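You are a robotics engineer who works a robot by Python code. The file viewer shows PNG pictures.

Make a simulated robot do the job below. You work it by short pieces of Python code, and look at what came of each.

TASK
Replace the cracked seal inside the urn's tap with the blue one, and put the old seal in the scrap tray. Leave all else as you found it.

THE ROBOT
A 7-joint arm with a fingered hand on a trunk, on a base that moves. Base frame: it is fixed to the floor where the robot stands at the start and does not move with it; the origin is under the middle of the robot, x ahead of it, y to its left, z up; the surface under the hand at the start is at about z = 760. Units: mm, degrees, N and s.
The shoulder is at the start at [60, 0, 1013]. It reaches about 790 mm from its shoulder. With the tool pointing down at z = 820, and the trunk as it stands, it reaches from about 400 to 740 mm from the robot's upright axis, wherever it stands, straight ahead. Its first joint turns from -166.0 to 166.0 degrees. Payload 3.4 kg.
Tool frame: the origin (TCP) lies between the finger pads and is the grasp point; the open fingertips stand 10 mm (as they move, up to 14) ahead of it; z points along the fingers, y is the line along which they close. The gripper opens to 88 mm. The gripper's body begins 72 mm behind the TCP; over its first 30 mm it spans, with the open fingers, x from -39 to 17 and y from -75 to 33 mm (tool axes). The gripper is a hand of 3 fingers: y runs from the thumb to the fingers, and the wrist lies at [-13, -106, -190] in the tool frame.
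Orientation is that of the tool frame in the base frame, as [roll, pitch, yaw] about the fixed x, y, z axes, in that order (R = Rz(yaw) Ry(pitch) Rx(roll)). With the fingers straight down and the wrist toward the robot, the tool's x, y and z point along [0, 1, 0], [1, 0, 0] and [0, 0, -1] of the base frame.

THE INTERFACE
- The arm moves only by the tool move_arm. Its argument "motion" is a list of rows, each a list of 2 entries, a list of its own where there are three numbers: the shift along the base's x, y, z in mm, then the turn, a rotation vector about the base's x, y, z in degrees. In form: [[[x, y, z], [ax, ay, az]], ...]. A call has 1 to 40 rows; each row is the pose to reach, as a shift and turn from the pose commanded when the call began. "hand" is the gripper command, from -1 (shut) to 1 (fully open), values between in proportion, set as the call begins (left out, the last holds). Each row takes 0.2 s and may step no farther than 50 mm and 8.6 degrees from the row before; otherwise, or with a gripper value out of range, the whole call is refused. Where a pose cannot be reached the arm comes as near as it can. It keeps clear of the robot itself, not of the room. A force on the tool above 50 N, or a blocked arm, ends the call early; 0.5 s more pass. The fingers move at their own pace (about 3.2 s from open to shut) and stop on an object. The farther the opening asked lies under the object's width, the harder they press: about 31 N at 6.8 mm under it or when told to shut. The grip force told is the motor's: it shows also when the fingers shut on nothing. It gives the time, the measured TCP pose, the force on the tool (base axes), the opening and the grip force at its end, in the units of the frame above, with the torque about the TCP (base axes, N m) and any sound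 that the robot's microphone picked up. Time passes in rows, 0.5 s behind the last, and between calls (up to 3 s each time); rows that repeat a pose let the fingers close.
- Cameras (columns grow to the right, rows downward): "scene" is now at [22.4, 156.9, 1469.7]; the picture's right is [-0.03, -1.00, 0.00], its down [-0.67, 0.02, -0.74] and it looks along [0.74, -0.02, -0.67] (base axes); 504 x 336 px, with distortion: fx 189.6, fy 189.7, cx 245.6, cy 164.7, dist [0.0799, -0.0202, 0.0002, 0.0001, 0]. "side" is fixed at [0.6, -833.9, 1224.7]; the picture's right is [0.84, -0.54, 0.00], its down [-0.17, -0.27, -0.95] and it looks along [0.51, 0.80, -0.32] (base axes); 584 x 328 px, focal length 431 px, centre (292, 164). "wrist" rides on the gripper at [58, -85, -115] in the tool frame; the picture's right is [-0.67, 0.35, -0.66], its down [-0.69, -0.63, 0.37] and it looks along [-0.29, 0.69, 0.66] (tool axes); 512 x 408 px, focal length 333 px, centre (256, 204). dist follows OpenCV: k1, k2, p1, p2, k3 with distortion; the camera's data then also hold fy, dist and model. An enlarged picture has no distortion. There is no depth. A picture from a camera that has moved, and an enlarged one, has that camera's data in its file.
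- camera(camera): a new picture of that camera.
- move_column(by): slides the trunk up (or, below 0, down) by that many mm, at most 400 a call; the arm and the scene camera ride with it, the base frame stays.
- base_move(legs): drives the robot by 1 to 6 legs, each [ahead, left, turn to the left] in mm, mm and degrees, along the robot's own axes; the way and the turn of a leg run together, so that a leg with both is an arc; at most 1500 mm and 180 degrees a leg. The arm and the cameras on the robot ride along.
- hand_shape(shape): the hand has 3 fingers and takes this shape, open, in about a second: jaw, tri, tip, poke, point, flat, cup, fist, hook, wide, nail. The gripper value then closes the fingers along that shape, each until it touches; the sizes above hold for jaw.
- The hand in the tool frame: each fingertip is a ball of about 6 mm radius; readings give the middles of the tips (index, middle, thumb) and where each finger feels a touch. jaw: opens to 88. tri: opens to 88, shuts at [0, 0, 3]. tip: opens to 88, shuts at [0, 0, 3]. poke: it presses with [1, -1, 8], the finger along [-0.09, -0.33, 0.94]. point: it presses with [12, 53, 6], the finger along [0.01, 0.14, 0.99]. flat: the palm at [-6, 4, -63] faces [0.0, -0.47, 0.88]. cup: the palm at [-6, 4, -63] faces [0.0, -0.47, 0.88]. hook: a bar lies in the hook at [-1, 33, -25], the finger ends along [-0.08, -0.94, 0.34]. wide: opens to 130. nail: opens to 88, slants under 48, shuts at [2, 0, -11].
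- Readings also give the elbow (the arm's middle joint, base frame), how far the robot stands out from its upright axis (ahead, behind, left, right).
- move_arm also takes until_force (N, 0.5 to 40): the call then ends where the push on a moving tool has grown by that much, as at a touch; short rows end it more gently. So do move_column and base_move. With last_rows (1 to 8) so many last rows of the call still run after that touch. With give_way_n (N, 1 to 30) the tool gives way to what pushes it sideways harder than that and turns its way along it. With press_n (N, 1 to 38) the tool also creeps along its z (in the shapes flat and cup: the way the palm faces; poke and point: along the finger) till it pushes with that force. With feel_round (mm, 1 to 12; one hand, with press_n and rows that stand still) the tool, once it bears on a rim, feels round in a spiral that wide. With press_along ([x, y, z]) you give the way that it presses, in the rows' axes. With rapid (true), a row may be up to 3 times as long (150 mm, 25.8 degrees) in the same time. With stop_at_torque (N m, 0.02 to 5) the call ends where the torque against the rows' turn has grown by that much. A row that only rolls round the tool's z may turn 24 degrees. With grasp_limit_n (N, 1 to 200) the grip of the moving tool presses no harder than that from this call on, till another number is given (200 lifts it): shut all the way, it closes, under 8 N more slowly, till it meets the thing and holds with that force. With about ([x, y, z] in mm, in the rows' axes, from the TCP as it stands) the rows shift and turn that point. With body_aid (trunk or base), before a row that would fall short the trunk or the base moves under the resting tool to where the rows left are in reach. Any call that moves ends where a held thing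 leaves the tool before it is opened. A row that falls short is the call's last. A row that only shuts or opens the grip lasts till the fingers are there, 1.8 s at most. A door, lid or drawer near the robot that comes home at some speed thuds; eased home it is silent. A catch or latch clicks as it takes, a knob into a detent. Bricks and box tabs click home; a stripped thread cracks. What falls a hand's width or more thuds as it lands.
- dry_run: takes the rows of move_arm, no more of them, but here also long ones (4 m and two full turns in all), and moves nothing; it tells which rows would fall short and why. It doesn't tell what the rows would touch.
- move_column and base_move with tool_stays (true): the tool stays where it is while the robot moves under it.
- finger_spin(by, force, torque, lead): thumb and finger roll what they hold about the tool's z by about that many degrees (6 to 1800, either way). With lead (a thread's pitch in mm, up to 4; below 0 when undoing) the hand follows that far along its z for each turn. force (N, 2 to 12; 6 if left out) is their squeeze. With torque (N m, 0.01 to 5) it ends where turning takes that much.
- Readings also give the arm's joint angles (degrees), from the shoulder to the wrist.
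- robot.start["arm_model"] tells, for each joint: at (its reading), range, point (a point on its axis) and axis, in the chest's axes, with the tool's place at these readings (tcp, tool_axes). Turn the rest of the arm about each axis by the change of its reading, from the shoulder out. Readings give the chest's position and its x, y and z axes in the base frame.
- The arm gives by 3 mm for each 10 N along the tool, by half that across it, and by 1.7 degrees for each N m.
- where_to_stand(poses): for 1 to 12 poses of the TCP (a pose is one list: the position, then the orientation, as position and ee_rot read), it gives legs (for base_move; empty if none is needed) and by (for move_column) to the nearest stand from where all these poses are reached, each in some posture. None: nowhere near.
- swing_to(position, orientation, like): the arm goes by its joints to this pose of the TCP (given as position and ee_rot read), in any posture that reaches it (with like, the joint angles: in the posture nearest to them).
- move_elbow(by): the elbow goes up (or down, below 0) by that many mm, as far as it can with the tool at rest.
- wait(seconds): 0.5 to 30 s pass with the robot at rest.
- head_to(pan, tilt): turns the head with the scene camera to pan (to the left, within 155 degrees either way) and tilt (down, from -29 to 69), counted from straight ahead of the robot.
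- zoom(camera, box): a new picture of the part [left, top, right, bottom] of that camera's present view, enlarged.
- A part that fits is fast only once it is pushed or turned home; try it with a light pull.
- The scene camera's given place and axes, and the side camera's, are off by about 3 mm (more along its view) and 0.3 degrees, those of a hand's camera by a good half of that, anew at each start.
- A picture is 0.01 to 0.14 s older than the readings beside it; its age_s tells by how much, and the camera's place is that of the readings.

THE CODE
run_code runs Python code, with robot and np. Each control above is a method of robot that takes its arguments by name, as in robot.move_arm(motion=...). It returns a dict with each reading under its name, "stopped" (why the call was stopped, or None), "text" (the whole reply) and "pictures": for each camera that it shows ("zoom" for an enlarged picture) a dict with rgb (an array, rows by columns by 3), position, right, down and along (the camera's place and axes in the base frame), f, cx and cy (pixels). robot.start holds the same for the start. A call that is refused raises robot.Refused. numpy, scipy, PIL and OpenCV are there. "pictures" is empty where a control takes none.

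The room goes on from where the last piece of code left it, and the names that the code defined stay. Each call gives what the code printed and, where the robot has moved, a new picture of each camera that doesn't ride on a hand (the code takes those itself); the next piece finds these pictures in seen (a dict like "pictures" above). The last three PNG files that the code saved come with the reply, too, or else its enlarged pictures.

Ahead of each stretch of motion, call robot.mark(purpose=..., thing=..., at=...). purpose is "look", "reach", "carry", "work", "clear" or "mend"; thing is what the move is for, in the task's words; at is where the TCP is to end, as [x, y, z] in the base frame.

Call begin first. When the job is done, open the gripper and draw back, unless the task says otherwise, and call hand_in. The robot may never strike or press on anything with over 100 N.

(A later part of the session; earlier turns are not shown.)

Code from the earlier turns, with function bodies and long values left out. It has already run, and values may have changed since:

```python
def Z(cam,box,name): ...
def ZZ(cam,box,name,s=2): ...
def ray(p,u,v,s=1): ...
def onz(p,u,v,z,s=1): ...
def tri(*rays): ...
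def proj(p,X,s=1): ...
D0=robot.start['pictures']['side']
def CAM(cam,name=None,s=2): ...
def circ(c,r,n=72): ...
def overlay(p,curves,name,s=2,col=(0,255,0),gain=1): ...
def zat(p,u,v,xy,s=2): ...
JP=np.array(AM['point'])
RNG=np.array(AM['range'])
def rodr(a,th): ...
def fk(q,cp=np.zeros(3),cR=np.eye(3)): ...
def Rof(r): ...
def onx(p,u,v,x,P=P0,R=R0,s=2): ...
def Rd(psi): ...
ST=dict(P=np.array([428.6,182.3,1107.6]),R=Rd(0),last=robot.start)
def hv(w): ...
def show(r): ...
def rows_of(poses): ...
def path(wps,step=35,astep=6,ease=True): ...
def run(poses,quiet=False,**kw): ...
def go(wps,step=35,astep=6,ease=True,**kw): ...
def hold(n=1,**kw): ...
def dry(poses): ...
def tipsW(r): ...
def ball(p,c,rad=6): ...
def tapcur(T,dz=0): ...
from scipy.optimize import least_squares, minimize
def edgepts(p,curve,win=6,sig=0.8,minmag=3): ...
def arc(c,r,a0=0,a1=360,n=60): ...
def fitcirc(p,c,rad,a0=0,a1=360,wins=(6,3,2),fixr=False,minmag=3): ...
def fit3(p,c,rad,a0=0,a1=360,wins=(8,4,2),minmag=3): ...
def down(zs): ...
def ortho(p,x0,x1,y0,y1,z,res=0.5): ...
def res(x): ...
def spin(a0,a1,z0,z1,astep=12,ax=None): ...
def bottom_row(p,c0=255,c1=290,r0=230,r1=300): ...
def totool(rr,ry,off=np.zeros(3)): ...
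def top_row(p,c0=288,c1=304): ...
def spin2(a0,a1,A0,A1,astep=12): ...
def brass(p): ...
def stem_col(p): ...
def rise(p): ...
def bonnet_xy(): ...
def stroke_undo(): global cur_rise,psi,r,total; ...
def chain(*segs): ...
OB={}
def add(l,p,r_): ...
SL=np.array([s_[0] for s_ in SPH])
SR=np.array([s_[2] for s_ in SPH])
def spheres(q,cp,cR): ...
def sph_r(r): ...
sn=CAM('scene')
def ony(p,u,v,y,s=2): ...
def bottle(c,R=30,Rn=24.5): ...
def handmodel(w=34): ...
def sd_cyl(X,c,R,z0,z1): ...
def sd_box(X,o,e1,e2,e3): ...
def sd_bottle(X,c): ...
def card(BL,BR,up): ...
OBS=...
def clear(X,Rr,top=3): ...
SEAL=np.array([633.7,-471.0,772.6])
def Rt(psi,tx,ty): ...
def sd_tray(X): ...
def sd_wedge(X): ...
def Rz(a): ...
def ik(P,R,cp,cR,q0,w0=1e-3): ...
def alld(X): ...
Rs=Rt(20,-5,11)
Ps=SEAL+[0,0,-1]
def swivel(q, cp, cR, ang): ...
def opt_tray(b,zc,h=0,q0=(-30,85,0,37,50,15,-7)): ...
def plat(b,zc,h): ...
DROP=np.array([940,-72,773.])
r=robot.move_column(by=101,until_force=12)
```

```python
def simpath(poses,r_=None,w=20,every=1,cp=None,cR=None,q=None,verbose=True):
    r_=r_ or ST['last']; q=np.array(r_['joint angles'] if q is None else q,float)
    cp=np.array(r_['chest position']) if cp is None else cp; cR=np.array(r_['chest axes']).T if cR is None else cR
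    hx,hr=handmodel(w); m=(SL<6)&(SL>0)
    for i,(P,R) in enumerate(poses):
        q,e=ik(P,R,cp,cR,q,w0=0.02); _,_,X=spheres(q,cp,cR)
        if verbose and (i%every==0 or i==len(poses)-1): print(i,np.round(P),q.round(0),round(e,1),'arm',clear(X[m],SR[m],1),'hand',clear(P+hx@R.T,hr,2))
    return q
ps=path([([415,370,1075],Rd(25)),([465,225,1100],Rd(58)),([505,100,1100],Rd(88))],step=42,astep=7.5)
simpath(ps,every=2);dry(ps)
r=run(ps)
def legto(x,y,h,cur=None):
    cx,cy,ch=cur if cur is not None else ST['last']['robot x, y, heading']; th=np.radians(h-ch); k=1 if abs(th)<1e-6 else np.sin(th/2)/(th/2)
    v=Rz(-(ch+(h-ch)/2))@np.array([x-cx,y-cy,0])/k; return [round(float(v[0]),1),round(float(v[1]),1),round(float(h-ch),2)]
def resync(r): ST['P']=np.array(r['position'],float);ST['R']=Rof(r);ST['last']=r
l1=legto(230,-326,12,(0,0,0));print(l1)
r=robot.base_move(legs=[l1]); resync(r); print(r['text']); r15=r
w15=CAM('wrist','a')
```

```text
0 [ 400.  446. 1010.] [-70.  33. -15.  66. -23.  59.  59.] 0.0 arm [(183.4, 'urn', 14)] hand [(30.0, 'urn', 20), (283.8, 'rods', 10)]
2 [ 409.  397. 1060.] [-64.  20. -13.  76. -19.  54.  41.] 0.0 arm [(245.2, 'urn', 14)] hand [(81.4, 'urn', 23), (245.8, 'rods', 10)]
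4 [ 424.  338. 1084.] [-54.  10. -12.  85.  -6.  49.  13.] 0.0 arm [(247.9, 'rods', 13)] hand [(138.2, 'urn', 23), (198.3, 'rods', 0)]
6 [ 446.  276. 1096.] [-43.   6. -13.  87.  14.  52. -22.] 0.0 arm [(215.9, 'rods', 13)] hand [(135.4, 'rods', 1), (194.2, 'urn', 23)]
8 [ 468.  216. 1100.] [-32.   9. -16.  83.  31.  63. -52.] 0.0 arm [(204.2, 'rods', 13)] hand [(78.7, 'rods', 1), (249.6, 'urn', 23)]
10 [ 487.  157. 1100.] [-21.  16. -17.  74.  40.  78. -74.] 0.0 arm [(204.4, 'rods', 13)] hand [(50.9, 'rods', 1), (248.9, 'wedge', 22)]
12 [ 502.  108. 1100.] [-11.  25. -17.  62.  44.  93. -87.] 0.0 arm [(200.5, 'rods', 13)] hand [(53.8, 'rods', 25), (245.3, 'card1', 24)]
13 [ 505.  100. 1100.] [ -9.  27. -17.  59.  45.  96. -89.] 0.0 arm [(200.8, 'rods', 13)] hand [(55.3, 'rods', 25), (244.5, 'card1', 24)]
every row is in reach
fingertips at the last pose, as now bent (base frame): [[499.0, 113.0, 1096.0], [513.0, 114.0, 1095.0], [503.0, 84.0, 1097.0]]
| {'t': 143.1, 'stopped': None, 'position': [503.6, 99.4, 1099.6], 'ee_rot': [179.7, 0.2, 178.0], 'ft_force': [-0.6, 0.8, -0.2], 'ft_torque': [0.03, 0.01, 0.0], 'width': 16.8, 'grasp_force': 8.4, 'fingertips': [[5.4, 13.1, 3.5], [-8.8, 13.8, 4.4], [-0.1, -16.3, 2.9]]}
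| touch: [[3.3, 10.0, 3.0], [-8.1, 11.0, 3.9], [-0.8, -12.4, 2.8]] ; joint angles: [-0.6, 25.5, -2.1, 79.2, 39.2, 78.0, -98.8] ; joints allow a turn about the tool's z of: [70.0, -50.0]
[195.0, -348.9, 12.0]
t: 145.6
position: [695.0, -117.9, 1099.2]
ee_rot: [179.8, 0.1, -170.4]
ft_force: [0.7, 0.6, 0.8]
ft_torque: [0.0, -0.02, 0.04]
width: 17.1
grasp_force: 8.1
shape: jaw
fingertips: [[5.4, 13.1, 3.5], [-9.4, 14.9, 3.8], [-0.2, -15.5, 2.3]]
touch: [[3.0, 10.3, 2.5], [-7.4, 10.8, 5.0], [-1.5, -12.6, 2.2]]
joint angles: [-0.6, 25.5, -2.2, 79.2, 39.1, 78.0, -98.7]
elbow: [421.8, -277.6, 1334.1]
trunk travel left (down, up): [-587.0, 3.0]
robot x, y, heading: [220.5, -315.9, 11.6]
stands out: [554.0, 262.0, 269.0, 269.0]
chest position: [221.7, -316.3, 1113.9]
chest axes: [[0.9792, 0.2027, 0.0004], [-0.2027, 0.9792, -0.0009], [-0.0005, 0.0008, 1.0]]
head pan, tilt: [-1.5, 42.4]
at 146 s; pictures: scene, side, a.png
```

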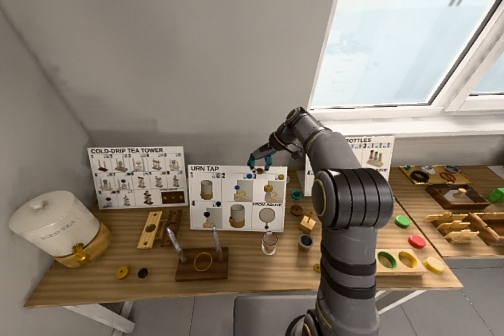

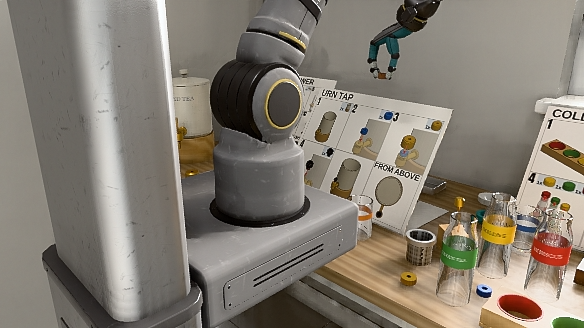

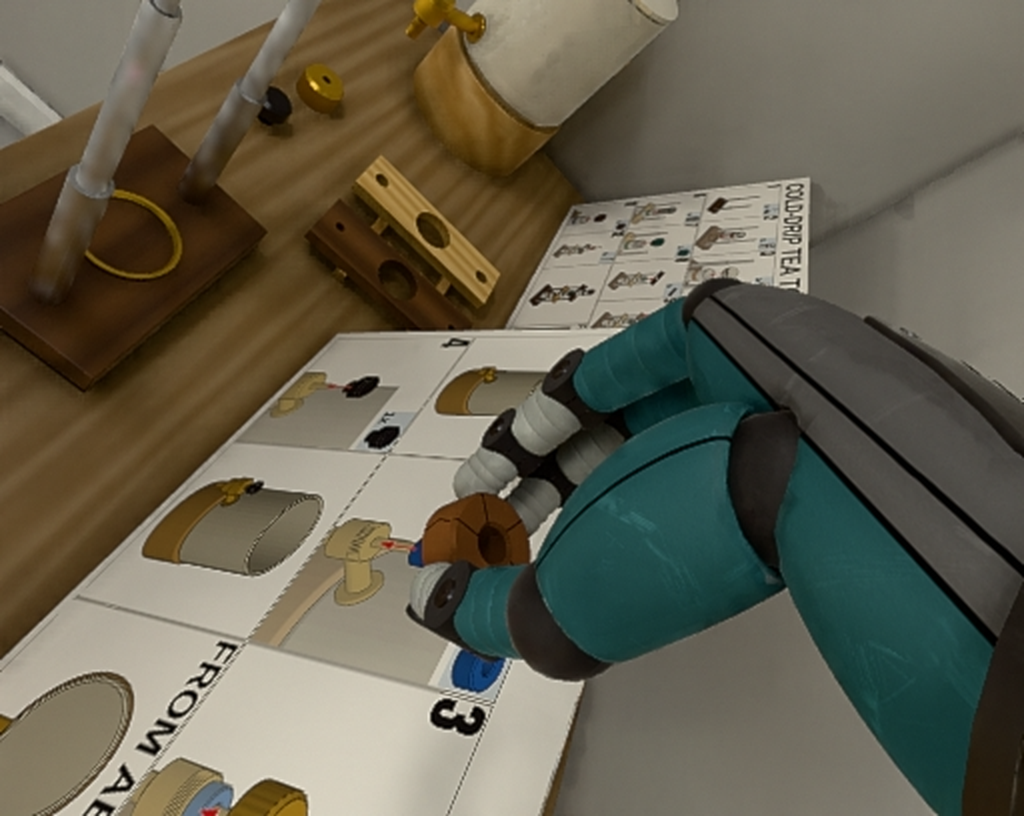

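```python
u,v=proj(D0,ST['P'])
dz15=ZZ('side',[u-22,v-17,u+22,v+13],'b')
wz15=ZZ('wrist',[60,185,380,385],'a')
sn=seen['scene'];dn=seen['side']
cp=np.array(r['chest position']);cR=np.array(r['chest axes']).T
def boxcur(x0,x1,y0,y1,z0,z1):
    c=[np.array([[x0,y0,z],[x1,y0,z],[x1,y1,z],[x0,y1,z],[x0,y0,z]])@cR.T+cp for z in (z0,z1)]
    return c+[np.array([c[0][i],c[1][i]]) for i in range(4)]
overlay(dn,boxcur(-100,172,-108,186,-228,-153)+boxcur(-220,-110,-100,100,-300,0)+list(tipsW(r)),'c')
print(proj(dz15,tipsW(r),2))
print(proj(sn,[[494,-6,1041],[465,126,1041],[812.5,-227,1028],OB['filt'],OB['oglass']]))
```

```text
[[447.48 397.71]
 [521.27 385.97]
 [709.91 409.47]]
[[212.28 226.19]
 [166.45 228.38]
 [287.06 167.37]
 [305.82 240.62]
 [270.11 238.71]]
at 146 s; pictures: b.png, a.png, c.png
```

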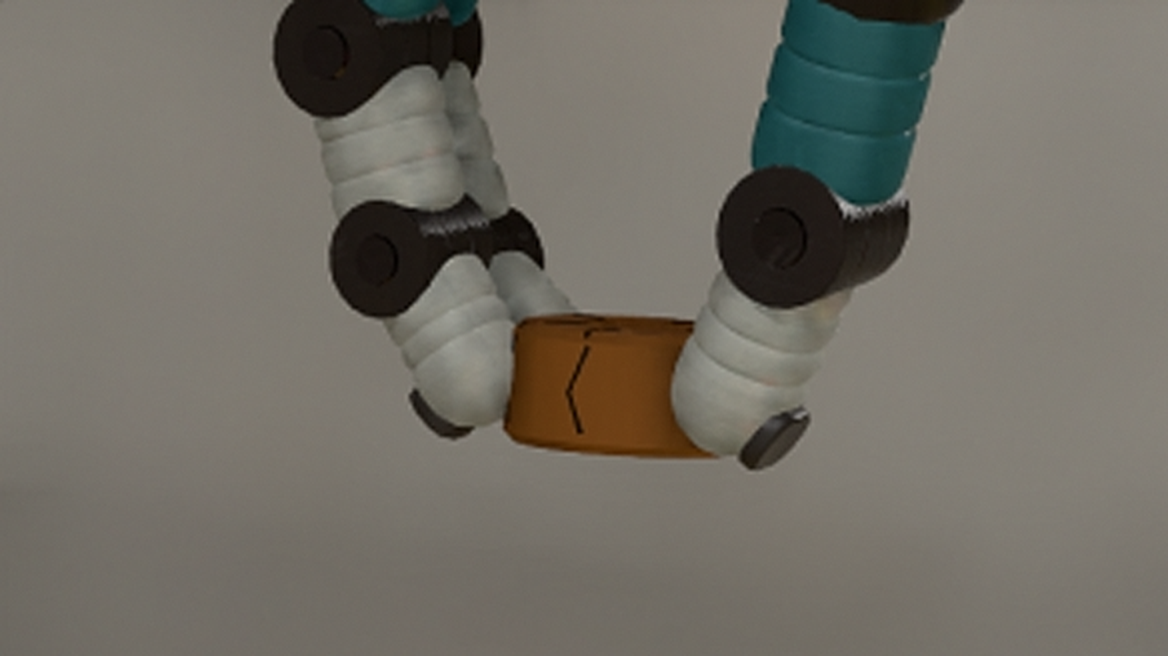

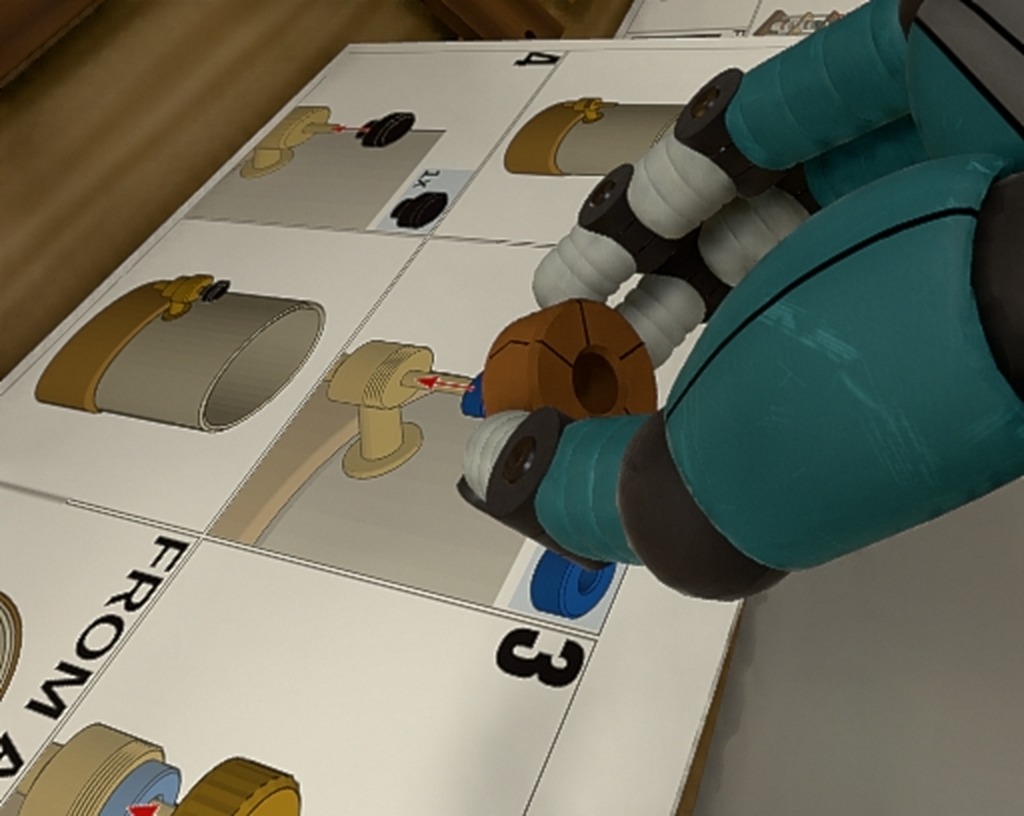

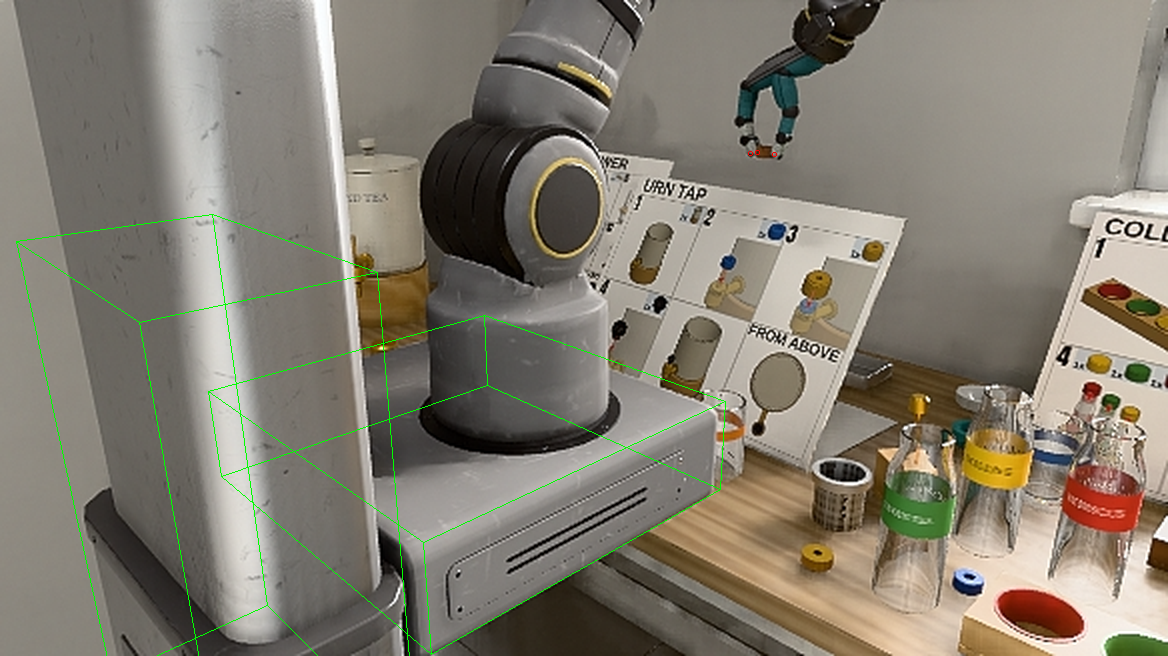

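```python
l2=legto(460,-277,11.6);print(l2)
r=robot.base_move(legs=[l2]); resync(r); print(r['text']); r16=r
w16=CAM('wrist','a')
```

```text
[242.4, -10.1, 0.0]
t: 147.5
position: [940.5, -72.1, 1099.5]
ee_rot: [179.8, 0.2, -169.9]
ft_force: [0.2, -0.1, -0.9]
ft_torque: [-0.01, -0.03, 0.0]
width: 17.1
grasp_force: 9.1
shape: jaw
fingertips: [[5.4, 13.1, 3.5], [-9.4, 14.9, 3.8], [-0.2, -15.5, 2.3]]
touch: [[3.0, 10.4, 3.7], [-7.9, 10.7, 4.0], [-0.8, -11.8, 2.9]]
joint angles: [-0.6, 25.4, -2.2, 79.2, 39.1, 78.0, -98.7]
elbow: [669.9, -230.9, 1331.2]
trunk travel left (down, up): [-587.0, 3.0]
robot x, y, heading: [469.4, -275.5, 12.1]
stands out: [554.0, 269.0, 272.0, 270.0]
chest position: [469.0, -273.7, 1113.9]
chest axes: [[0.9777, 0.2101, 0.0008], [-0.2101, 0.9777, -0.0006], [-0.0009, 0.0004, 1.0]]
head pan, tilt: [-1.5, 42.4]
at 148 s; pictures: scene, side, a.png
```

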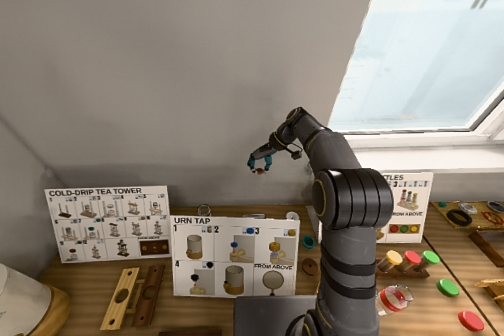

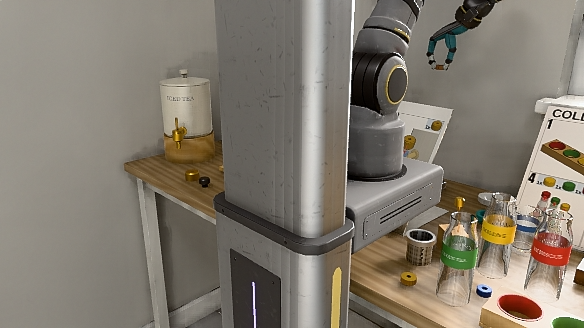

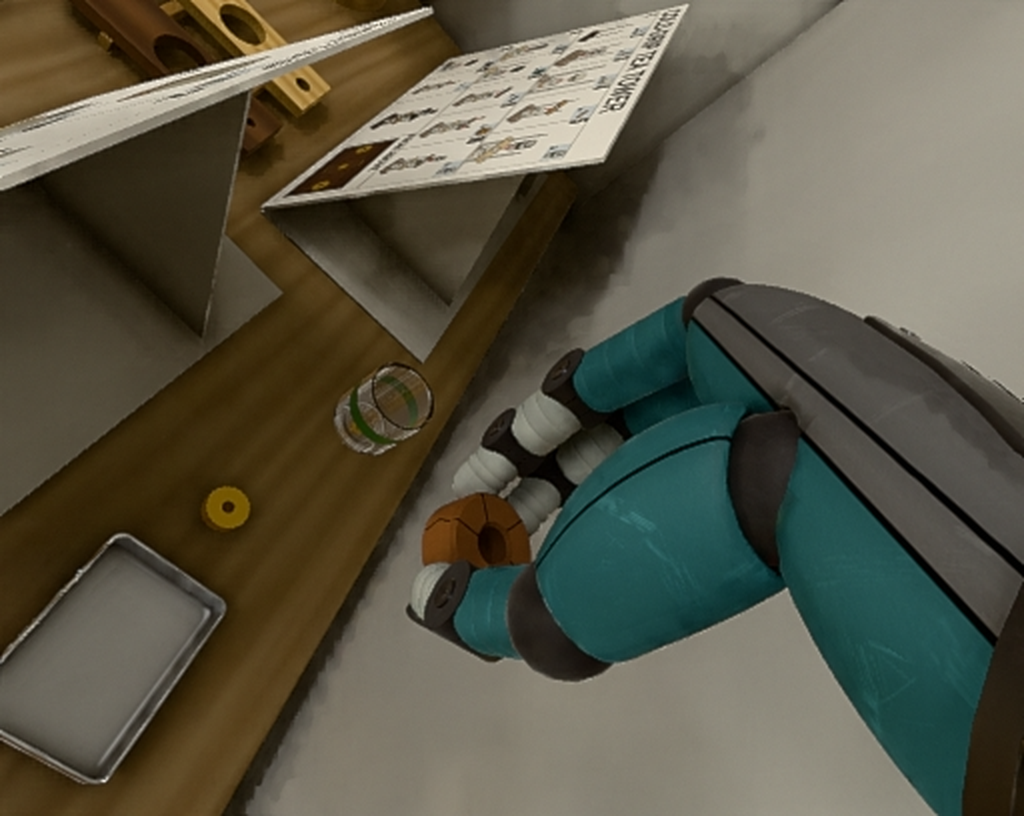

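```python
wt16=ZZ('wrist',[0,250,180,400],'a')
for n,(u,v) in dict(FL=(120,530),BL=(229,606),BR=(97,787)).items(): print(n,onz(w16,u,v,782,2))
print('nut',onz(w16,228,508,779,2),'glass',onz(w16,362,428,761,2),'back edge',onz(w16,222,814,761,2),onz(w16,430,420,761,2),'prop',onz(w16,204,338,763,2))
print('card top',onz(w16,0,190,1028,2),onz(w16,432,12,1028,2))
sn=seen['scene']; print('card TR',onz(sn,301,220.5,1028),'TL',onz(sn,170,216,1028))
ps=path([([938,-68,800],Rd(103))],step=40)
simpath(ps+[(np.array([938,-68,772.]),Rd(103))],every=2);dry(ps+[(np.array([938,-68,768.]),Rd(103))])
s16=ZZ('scene',[370,190,504,336],'b')
print(clear(np.array([[x,y,-228] for x in np.linspace(-100,172,12) for y in np.linspace(-108,186,20)])@np.array(r['chest axes'])+r['chest position'],0,5))
```

```text
FL [880.33 -18.59 782.  ]
BL [956.89  -1.75 782.  ]
BR [ 978.9  -108.11  782.  ]
nut [909.09  40.06 779.  ] glass [926.05 179.55 761.  ] back edge [1046.69  -74.08  761.  ] [960.12 245.05 761.  ] prop [801.25 117.87 763.  ]
card top [ 798.61  -67.08 1028.  ] [ 761.    188.85 1028.  ]
card TR [ 816.76 -229.7  1028.  ] TL [ 756.02  186.89 1028.  ]
0 [ 940.  -72. 1088.] [  -1.   26.   -2.   81.   39.   76. -100.] 0.0 arm [(56.9, 'wall', 14)] hand [(48.7, 'wall', 109), (143.7, 'card1', 25)]
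2 [ 940.  -71. 1025.] [  -0.   30.   -1.   87.   41.   69. -107.] 0.0 arm [(54.5, 'wall', 14)] hand [(47.7, 'wall', 109), (127.9, 'card1', 23)]
4 [939. -70. 950.] [   1.   37.   -0.   90.   44.   61. -115.] 0.0 arm [(51.7, 'wall', 14)] hand [(46.6, 'wall', 109), (77.2, 'card1', 26)]
6 [939. -69. 875.] [   2.   47.    2.   89.   46.   55. -122.] 0.0 arm [(49.2, 'wall', 14)] hand [(45.5, 'wall', 109), (69.3, 'card1', 26)]
8 [938. -68. 811.] [   2.   57.    3.   85.   48.   50. -127.] 0.0 arm [(47.3, 'wall', 14)] hand [(44.5, 'wall', 109), (77.9, 'sill', 109)]
10 [938. -68. 772.] [   3.   64.    3.   81.   48.   48. -130.] 0.0 arm [(46.6, 'wall', 14)] hand [(44.4, 'wall', 109), (68.8, 'wedge', 26)]
every row is in reach
fingertips at the last pose, as now bent (base frame): [[930.0, -56.0, 765.0], [943.0, -51.0, 764.0], [942.0, -83.0, 766.0]]
[(36.0, 'oglass', 192), (37.5, 'pin', 220), (60.6, 'green', 140), (61.0, 'rods', 159), (67.0, 'filt', 182)]
at 148 s; pictures: scene, side, a.png, b.png
```

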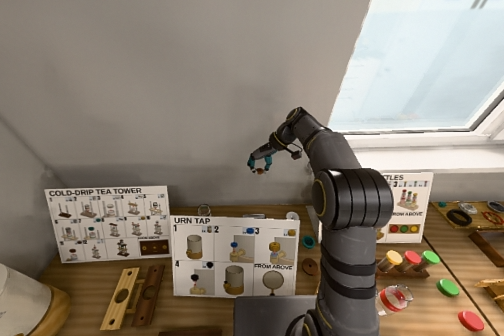

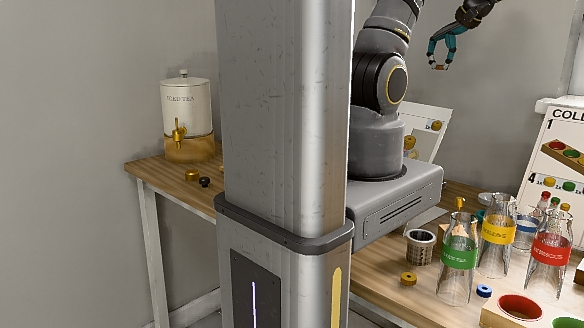

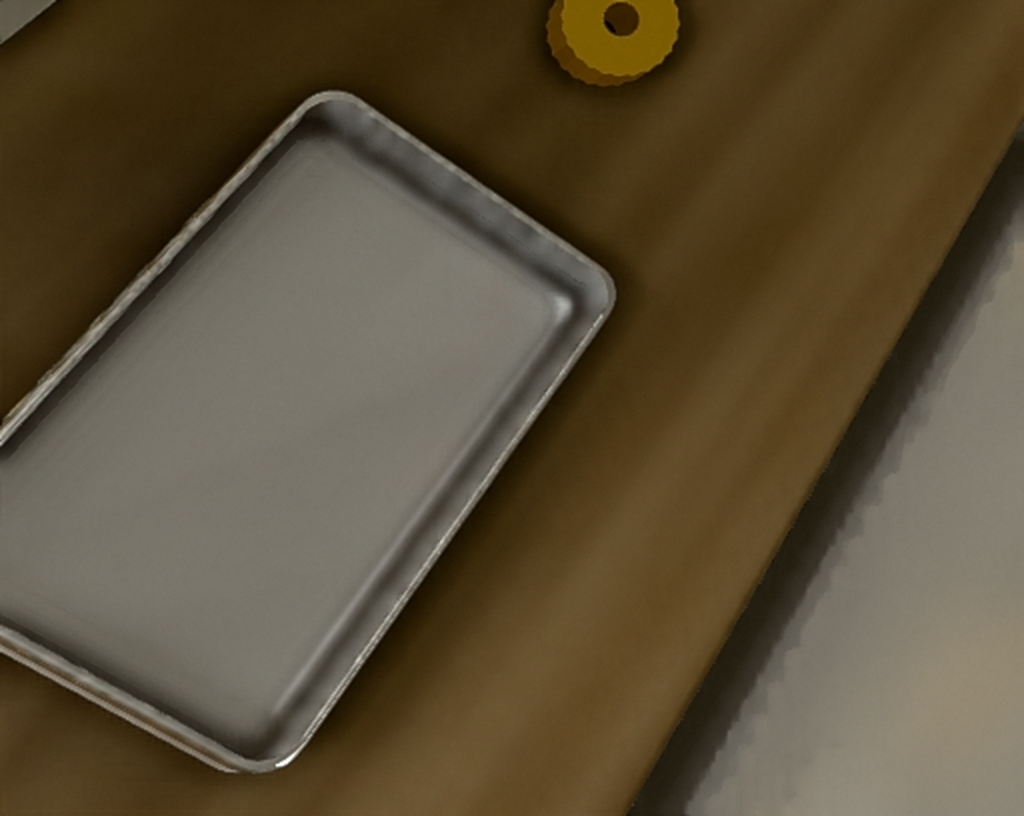

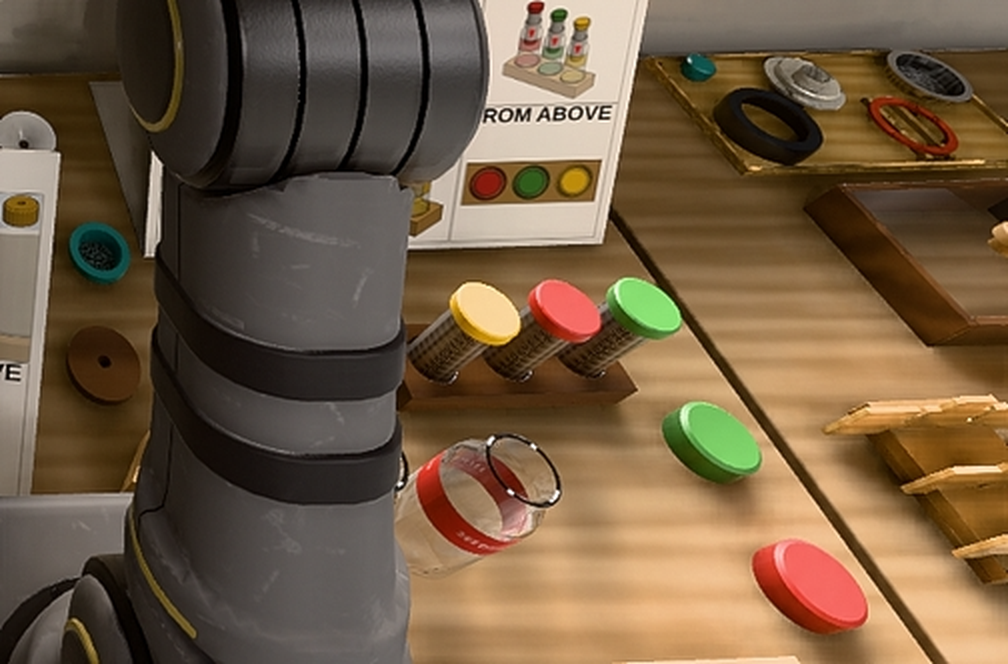

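```python
robot.mark(purpose='carry',thing='cracked seal',at=[932,-65,773])
r=go([([932,-65,795],Rd(103))],step=38)
_,_,X=sph_r(r); print(clear(X[4:],SR[4:]))
w17=CAM('wrist','c')
assert not r['stopped']
dzz=r['position'][2]-773.5
r=run(down([5,10,dzz-7,dzz-5]+list(np.arange(dzz-4,dzz+6,0.9))),until_force=2.5)
w17=CAM('wrist','a')
```

```text
| {'t': 150.1, 'stopped': None, 'position': [931.8, -64.8, 794.7], 'ee_rot': [179.9, 0.2, -166.8], 'ft_force': [0.3, -0.1, -0.5], 'ft_torque': [-0.01, 0.0, -0.02], 'width': 18.6, 'grasp_force': 8.3, 'fingertips': [[5.4, 13.1, 3.5], [-9.4, 14.9, 3.8], [-0.2, -15.5, 2.3]]}
| touch: [[2.7, 10.0, 2.2], [-6.8, 11.1, 3.1], [-1.4, -11.7, 1.2]] ; joint angles: [2.9, 59.7, 4.1, 84.8, 47.9, 48.2, -128.7] ; joints allow a turn about the tool's z of: [40.0, -90.0]
[(50.5, 'wall', 14), (59.4, 'wedge', 6), (67.2, 'card1', 9)]
| {'t': 153.1, 'stopped': "stopped in row 13: the force on the tool changed by as much as was asked; the commanded pose now lies on the row's line, as far along as the tool got", 'position': [933.4, -64.8, 774.1], 'ee_rot': [179.9, 0.2, -166.8], 'ft_force': [0.0, -0.1, 1.1], 'ft_torque': [0.02, -0.01, 0.0], 'width': 19.2, 'grasp_force': 10.2, 'fingertips': [[5.4, 13.1, 3.5], [-8.7, 15.2, 2.2], [-0.2, -15.5, 2.3]]}
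| touch: [[2.7, 10.2, 2.8], [-6.7, 12.7, 5.7], [-0.8, -12.5, 1.1]] ; joint angles: [3.2, 63.5, 4.6, 82.2, 47.9, 47.2, -129.6] ; joints allow a turn about the tool's z of: [40.0, -80.0] ; stopped in row 13: the force on the tool changed by as much as was asked; the commanded pose now lies on the row's line, as far along as the tool got
at 153 s; pictures: scene, side, c.png, a.png
```

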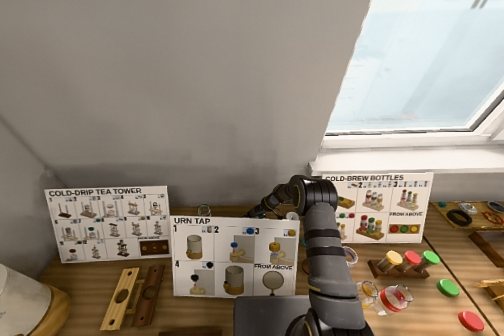

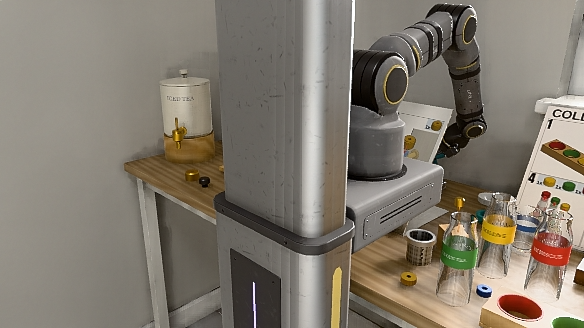

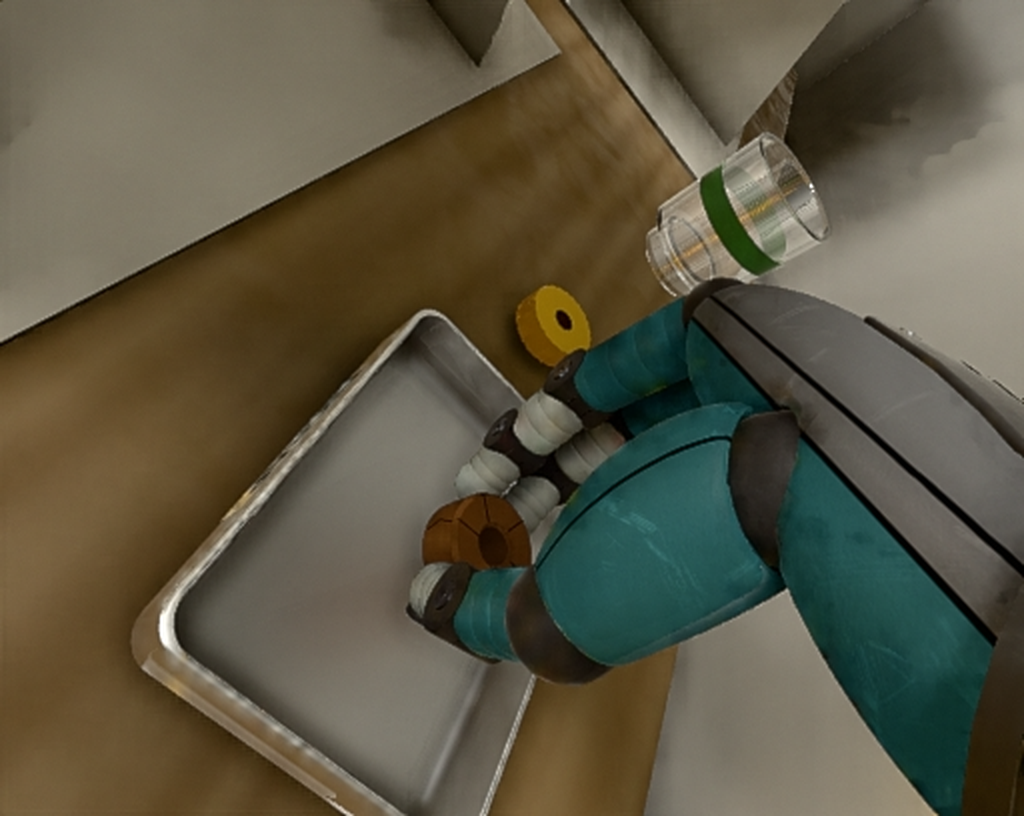

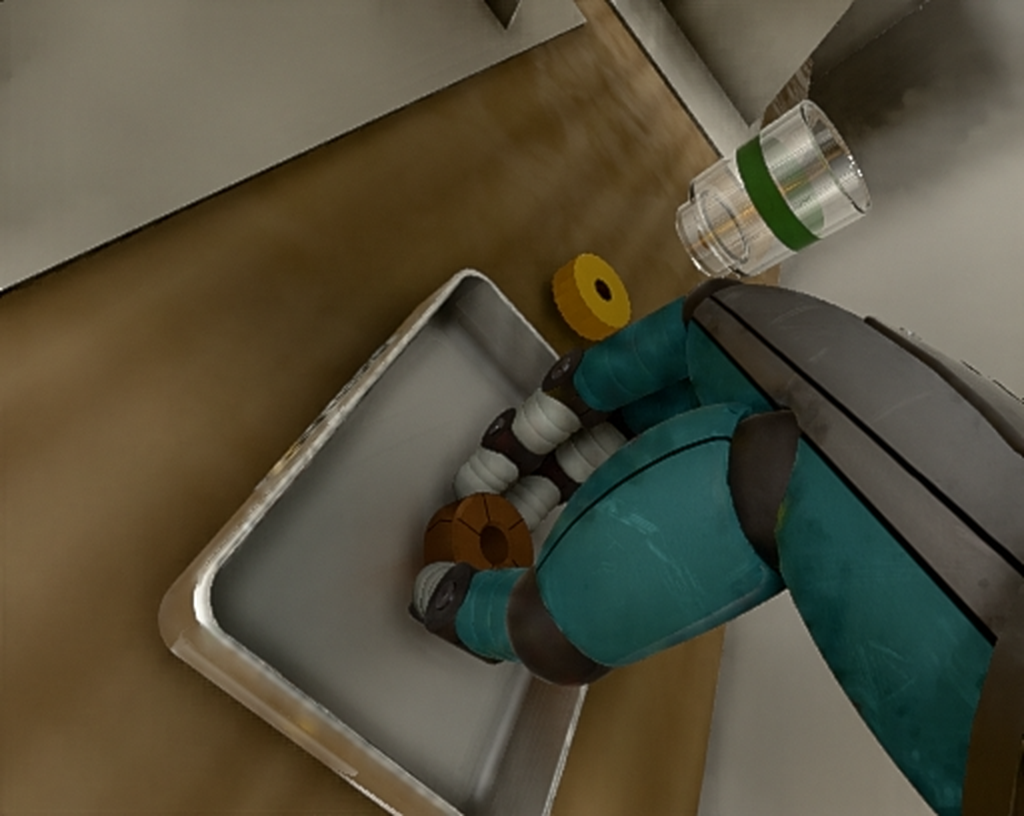

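```python
s17=ZZ('scene',[335,255,455,336],'b')
cur=bottle(OB['green'],28,20.5)+bottle(OB['yellow'],28,20.5)+bottle(OB['red'],28,20.5)
overlay(s17,cur,'b')
HX,HR=handmodel(33)
NEAR=['green','yellow','red','rack']
def graspP(R,dy=0,dx=0,zc=768.8): return np.array([*SEAL[:2],zc])-R@np.array([-1+dx,dy,3])
def cl(x,dy=0):
    R=Rt(*x);X=graspP(R,dy)+HX@R.T; return [(OBS[n](X)-HR).min() for n in NEAR]
for tx in (0,-3,-6):
  for ty in (6,9,12,15,18):
    best=max((min(cl((p_,tx,ty))),p_) for p_ in np.arange(-10,40,1.)); R=Rt(best[1],tx,ty)
    print(tx,ty,best[1],np.round(cl((best[1],tx,ty)),1),'ball heights i,m,t',(np.array([[5,15,3.3],[-9,15,3.9],[0,-16,2.2]])-[-1,0,3])@R[2])
```

```text
0 6 21.0 [ 2.6  3.1 30.2 15.7] ball heights i,m,t [ 0.33 -1.73  0.9 ]
0 9 22.0 [ 3.2  3.4 27.  13.5] ball heights i,m,t [ 0.64 -2.14  0.95]
0 12 22.0 [ 4.4  4.2 23.7 11.8] ball heights i,m,t [ 0.95 -2.54  0.99]
0 15 22.0 [ 6.   5.1 20.5 10.1] ball heights i,m,t [ 1.26 -2.94  1.03]
0 18 21.0 [ 7.3  6.7 17.5  8.9] ball heights i,m,t [ 1.57 -3.33  1.07]
-3 6 22.0 [ 4.5  4.2 32.1 14.8] ball heights i,m,t [ 1.11 -0.95  0.06]
-3 9 20.0 [ 6.7  6.2 28.7 14.3] ball heights i,m,t [ 1.42 -1.36  0.11]
-3 12 20.0 [ 7.1  7.1 25.6 12.6] ball heights i,m,t [ 1.73 -1.76  0.16]
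-3 15 20.0 [ 8.5  8.1 22.6 11. ] ball heights i,m,t [ 2.04 -2.16  0.2 ]
-3 18 19.0 [ 9.8  9.7 19.9  9.5] ball heights i,m,t [ 2.34 -2.55  0.24]
-6 6 22.0 [ 5.5  5.9 33.8 14.6] ball heights i,m,t [ 1.89 -0.16 -0.77]
-6 9 20.0 [ 7.8  7.9 30.8 14. ] ball heights i,m,t [ 2.2  -0.57 -0.72]
-6 12 20.0 [ 9.2  8.8 27.8 11.9] ball heights i,m,t [ 2.51 -0.98 -0.67]
-6 15 20.0 [ 9.9  9.7 24.9  9.8] ball heights i,m,t [ 2.81 -1.38 -0.63]
-6 18 17.0 [ 9.2 12.5 22.9  9.1] ball heights i,m,t [ 3.11 -1.78 -0.58]
at 153 s; pictures: b.png
```

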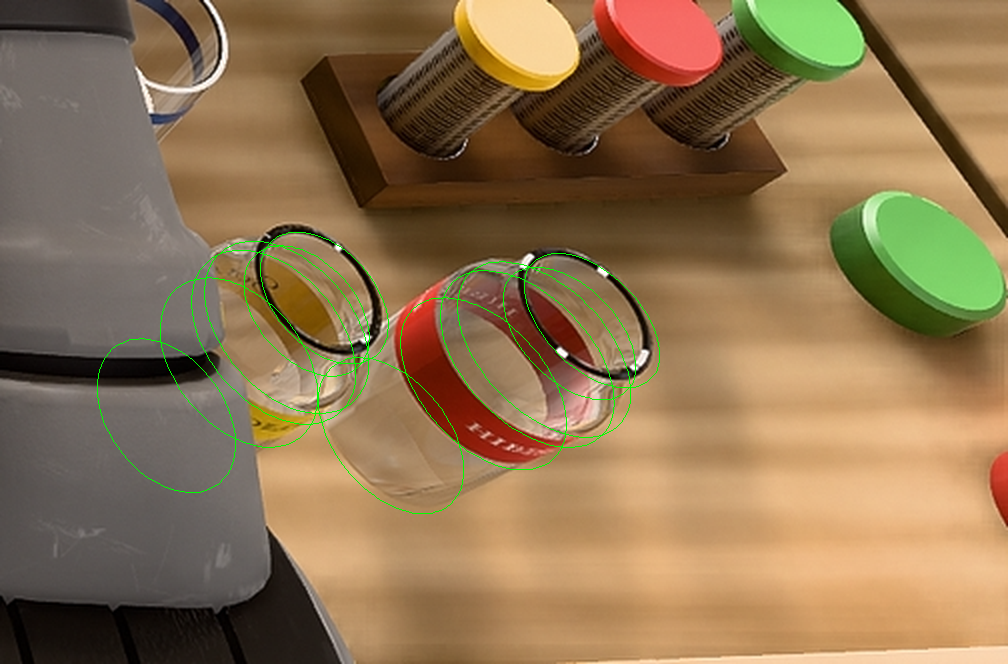

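```python
RG=Rt(20,-5,11);PG=graspP(RG);print(PG)
ps=path([([931,-70,880],Rd(103)),([905,-190,1010],Rd(88)),([830,-345,1030],Rt(62,-2,4)),([700,-450,1000],Rt(32,-4,9)),([*PG[:2],935],RG)],step=40,astep=7)
simpath(ps+[(PG+[0,0,z],RG) for z in (120,80,40,0)],w=34,every=2)
dry(ps+[(PG+[0,0,z],RG) for z in (120,80,40,0)])
```

```text
[ 633.31 -470.71  771.92]
0 [933. -65. 787.] [   3.   61.    4.   84.   48.   47. -129.] 0.0 arm [(50.7, 'wall', 14)] hand [(48.2, 'wall', 109), (68.9, 'wedge', 26)]
2 [932. -68. 853.] [   2.   50.    3.   90.   46.   52. -124.] 0.0 arm [(53.5, 'wall', 14)] hand [(50.2, 'wall', 109), (73.2, 'card1', 26)]
4 [928. -86. 922.] [   3.   37.    1.   96.   45.   56. -119.] 0.0 arm [(60.8, 'wedge', 7)] hand [(49.9, 'card1', 26), (65.7, 'wall', 109)]
6 [ 916. -144.  985.] [   8.   24.   -2.  104.   44.   62. -116.] 0.0 arm [(77.1, 'wedge', 9)] hand [(73.5, 'card1', 26), (81.2, 'wedge', 26)]
8 [ 900. -208. 1014.] [  14.   16.   -7.  109.   44.   65. -116.] 0.0 arm [(106.8, 'wedge', 9)] hand [(71.5, 'card1', 2), (107.0, 'wedge', 0)]
10 [ 869. -280. 1026.] [  21.   10.  -14.  116.   44.   68. -117.] 0.0 arm [(151.8, 'wedge', 9)] hand [(52.8, 'card1', 23), (98.3, 'wedge', 20)]
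12 [ 829. -346. 1030.] [  28.    6.  -21.  120.   43.   71. -118.] 0.0 arm [(191.7, 'wedge', 9)] hand [(87.2, 'card1', 23), (150.2, 'yellow', 1)]
14 [ 776. -401. 1023.] [  36.    4.  -28.  125.   42.   72. -120.] 0.0 arm [(239.1, 'wedge', 9)] hand [(101.4, 'yellow', 1), (134.3, 'red', 1)]
16 [ 715. -443. 1006.] [  45.    5.  -36.  129.   42.   73. -125.] 0.0 arm [(228.0, 'red', 13)] hand [(77.2, 'yellow', 0), (93.2, 'red', 1)]
18 [ 660. -465.  967.] [  54.   13.  -42.  132.   46.   73. -135.] 0.0 arm [(193.9, 'green', 13)] hand [(40.6, 'yellow', 24), (57.6, 'green', 1)]
20 [ 633. -471.  935.] [  60.   21.  -42.  133.   51.   73. -143.] 0.0 arm [(167.2, 'green', 13)] hand [(20.8, 'green', 1), (28.5, 'yellow', 22)]
22 [ 633. -471.  852.] [  68.   39.  -33.  130.   64.   68. -157.] 0.0 arm [(96.6, 'green', 13)] hand [(7.7, 'yellow', 19), (8.9, 'green', 2)]
24 [ 633. -471.  772.] [  74.   56.  -26.  122.   74.   65. -167.] 0.0 arm [(48.1, 'green', 13)] hand [(7.7, 'yellow', 19), (8.9, 'green', 2)]
every row is in reach
fingertips at the last pose, as now bent (base frame): [[642.0, -461.0, 770.0], [649.0, -473.0, 767.0], [617.0, -475.0, 767.0]]
at 153 s; pictures: scene, side
```

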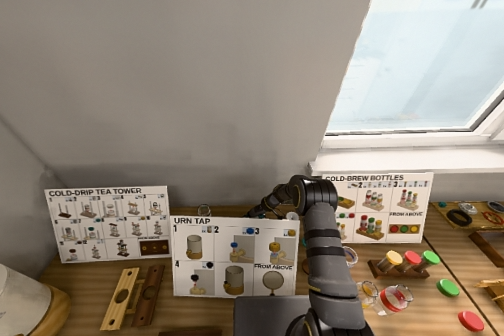

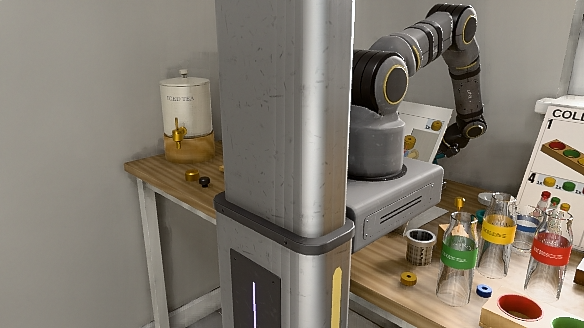

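```python
robot.mark(purpose='clear',thing='cracked seal',at=[931,-70,880])
r=run([(ST['P'],ST['R'])],hand=hv(34),quiet=True)
w18=CAM('wrist','c')
robot.mark(purpose='reach',thing='blue seal',at=PG.round(1).tolist())
ps=path([([931,-70,880],Rd(103)),([905,-190,1010],Rd(88)),([830,-345,1030],Rt(62,-2,4)),([700,-450,1000],Rt(32,-4,9)),([*PG[:2],940],RG)],step=40,astep=7)
r=run(ps); r19=r
w19=CAM('wrist','a')
d19=ZZ('side',[410,110,584,320],'b')
```

```text
| {'t': 160.3, 'stopped': None, 'position': [629.2, -470.1, 938.7], 'ee_rot': [174.9, -11.2, 110.7], 'ft_force': [-0.4, -0.3, 0.8], 'ft_torque': [0.0, 0.01, 0.0], 'width': 33.7, 'grasp_force': 0.1, 'fingertips': [[5.1, 22.6, 4.2], [-9.5, 23.1, 3.1], [-0.2, -23.8, 2.6]]}
| joint angles: [59.9, 20.1, -42.9, 132.7, 50.4, 73.1, -142.0] ; joints allow a turn about the tool's z of: [30.0, -150.0]
at 160 s; pictures: scene, side, c.png, a.png, b.png
```

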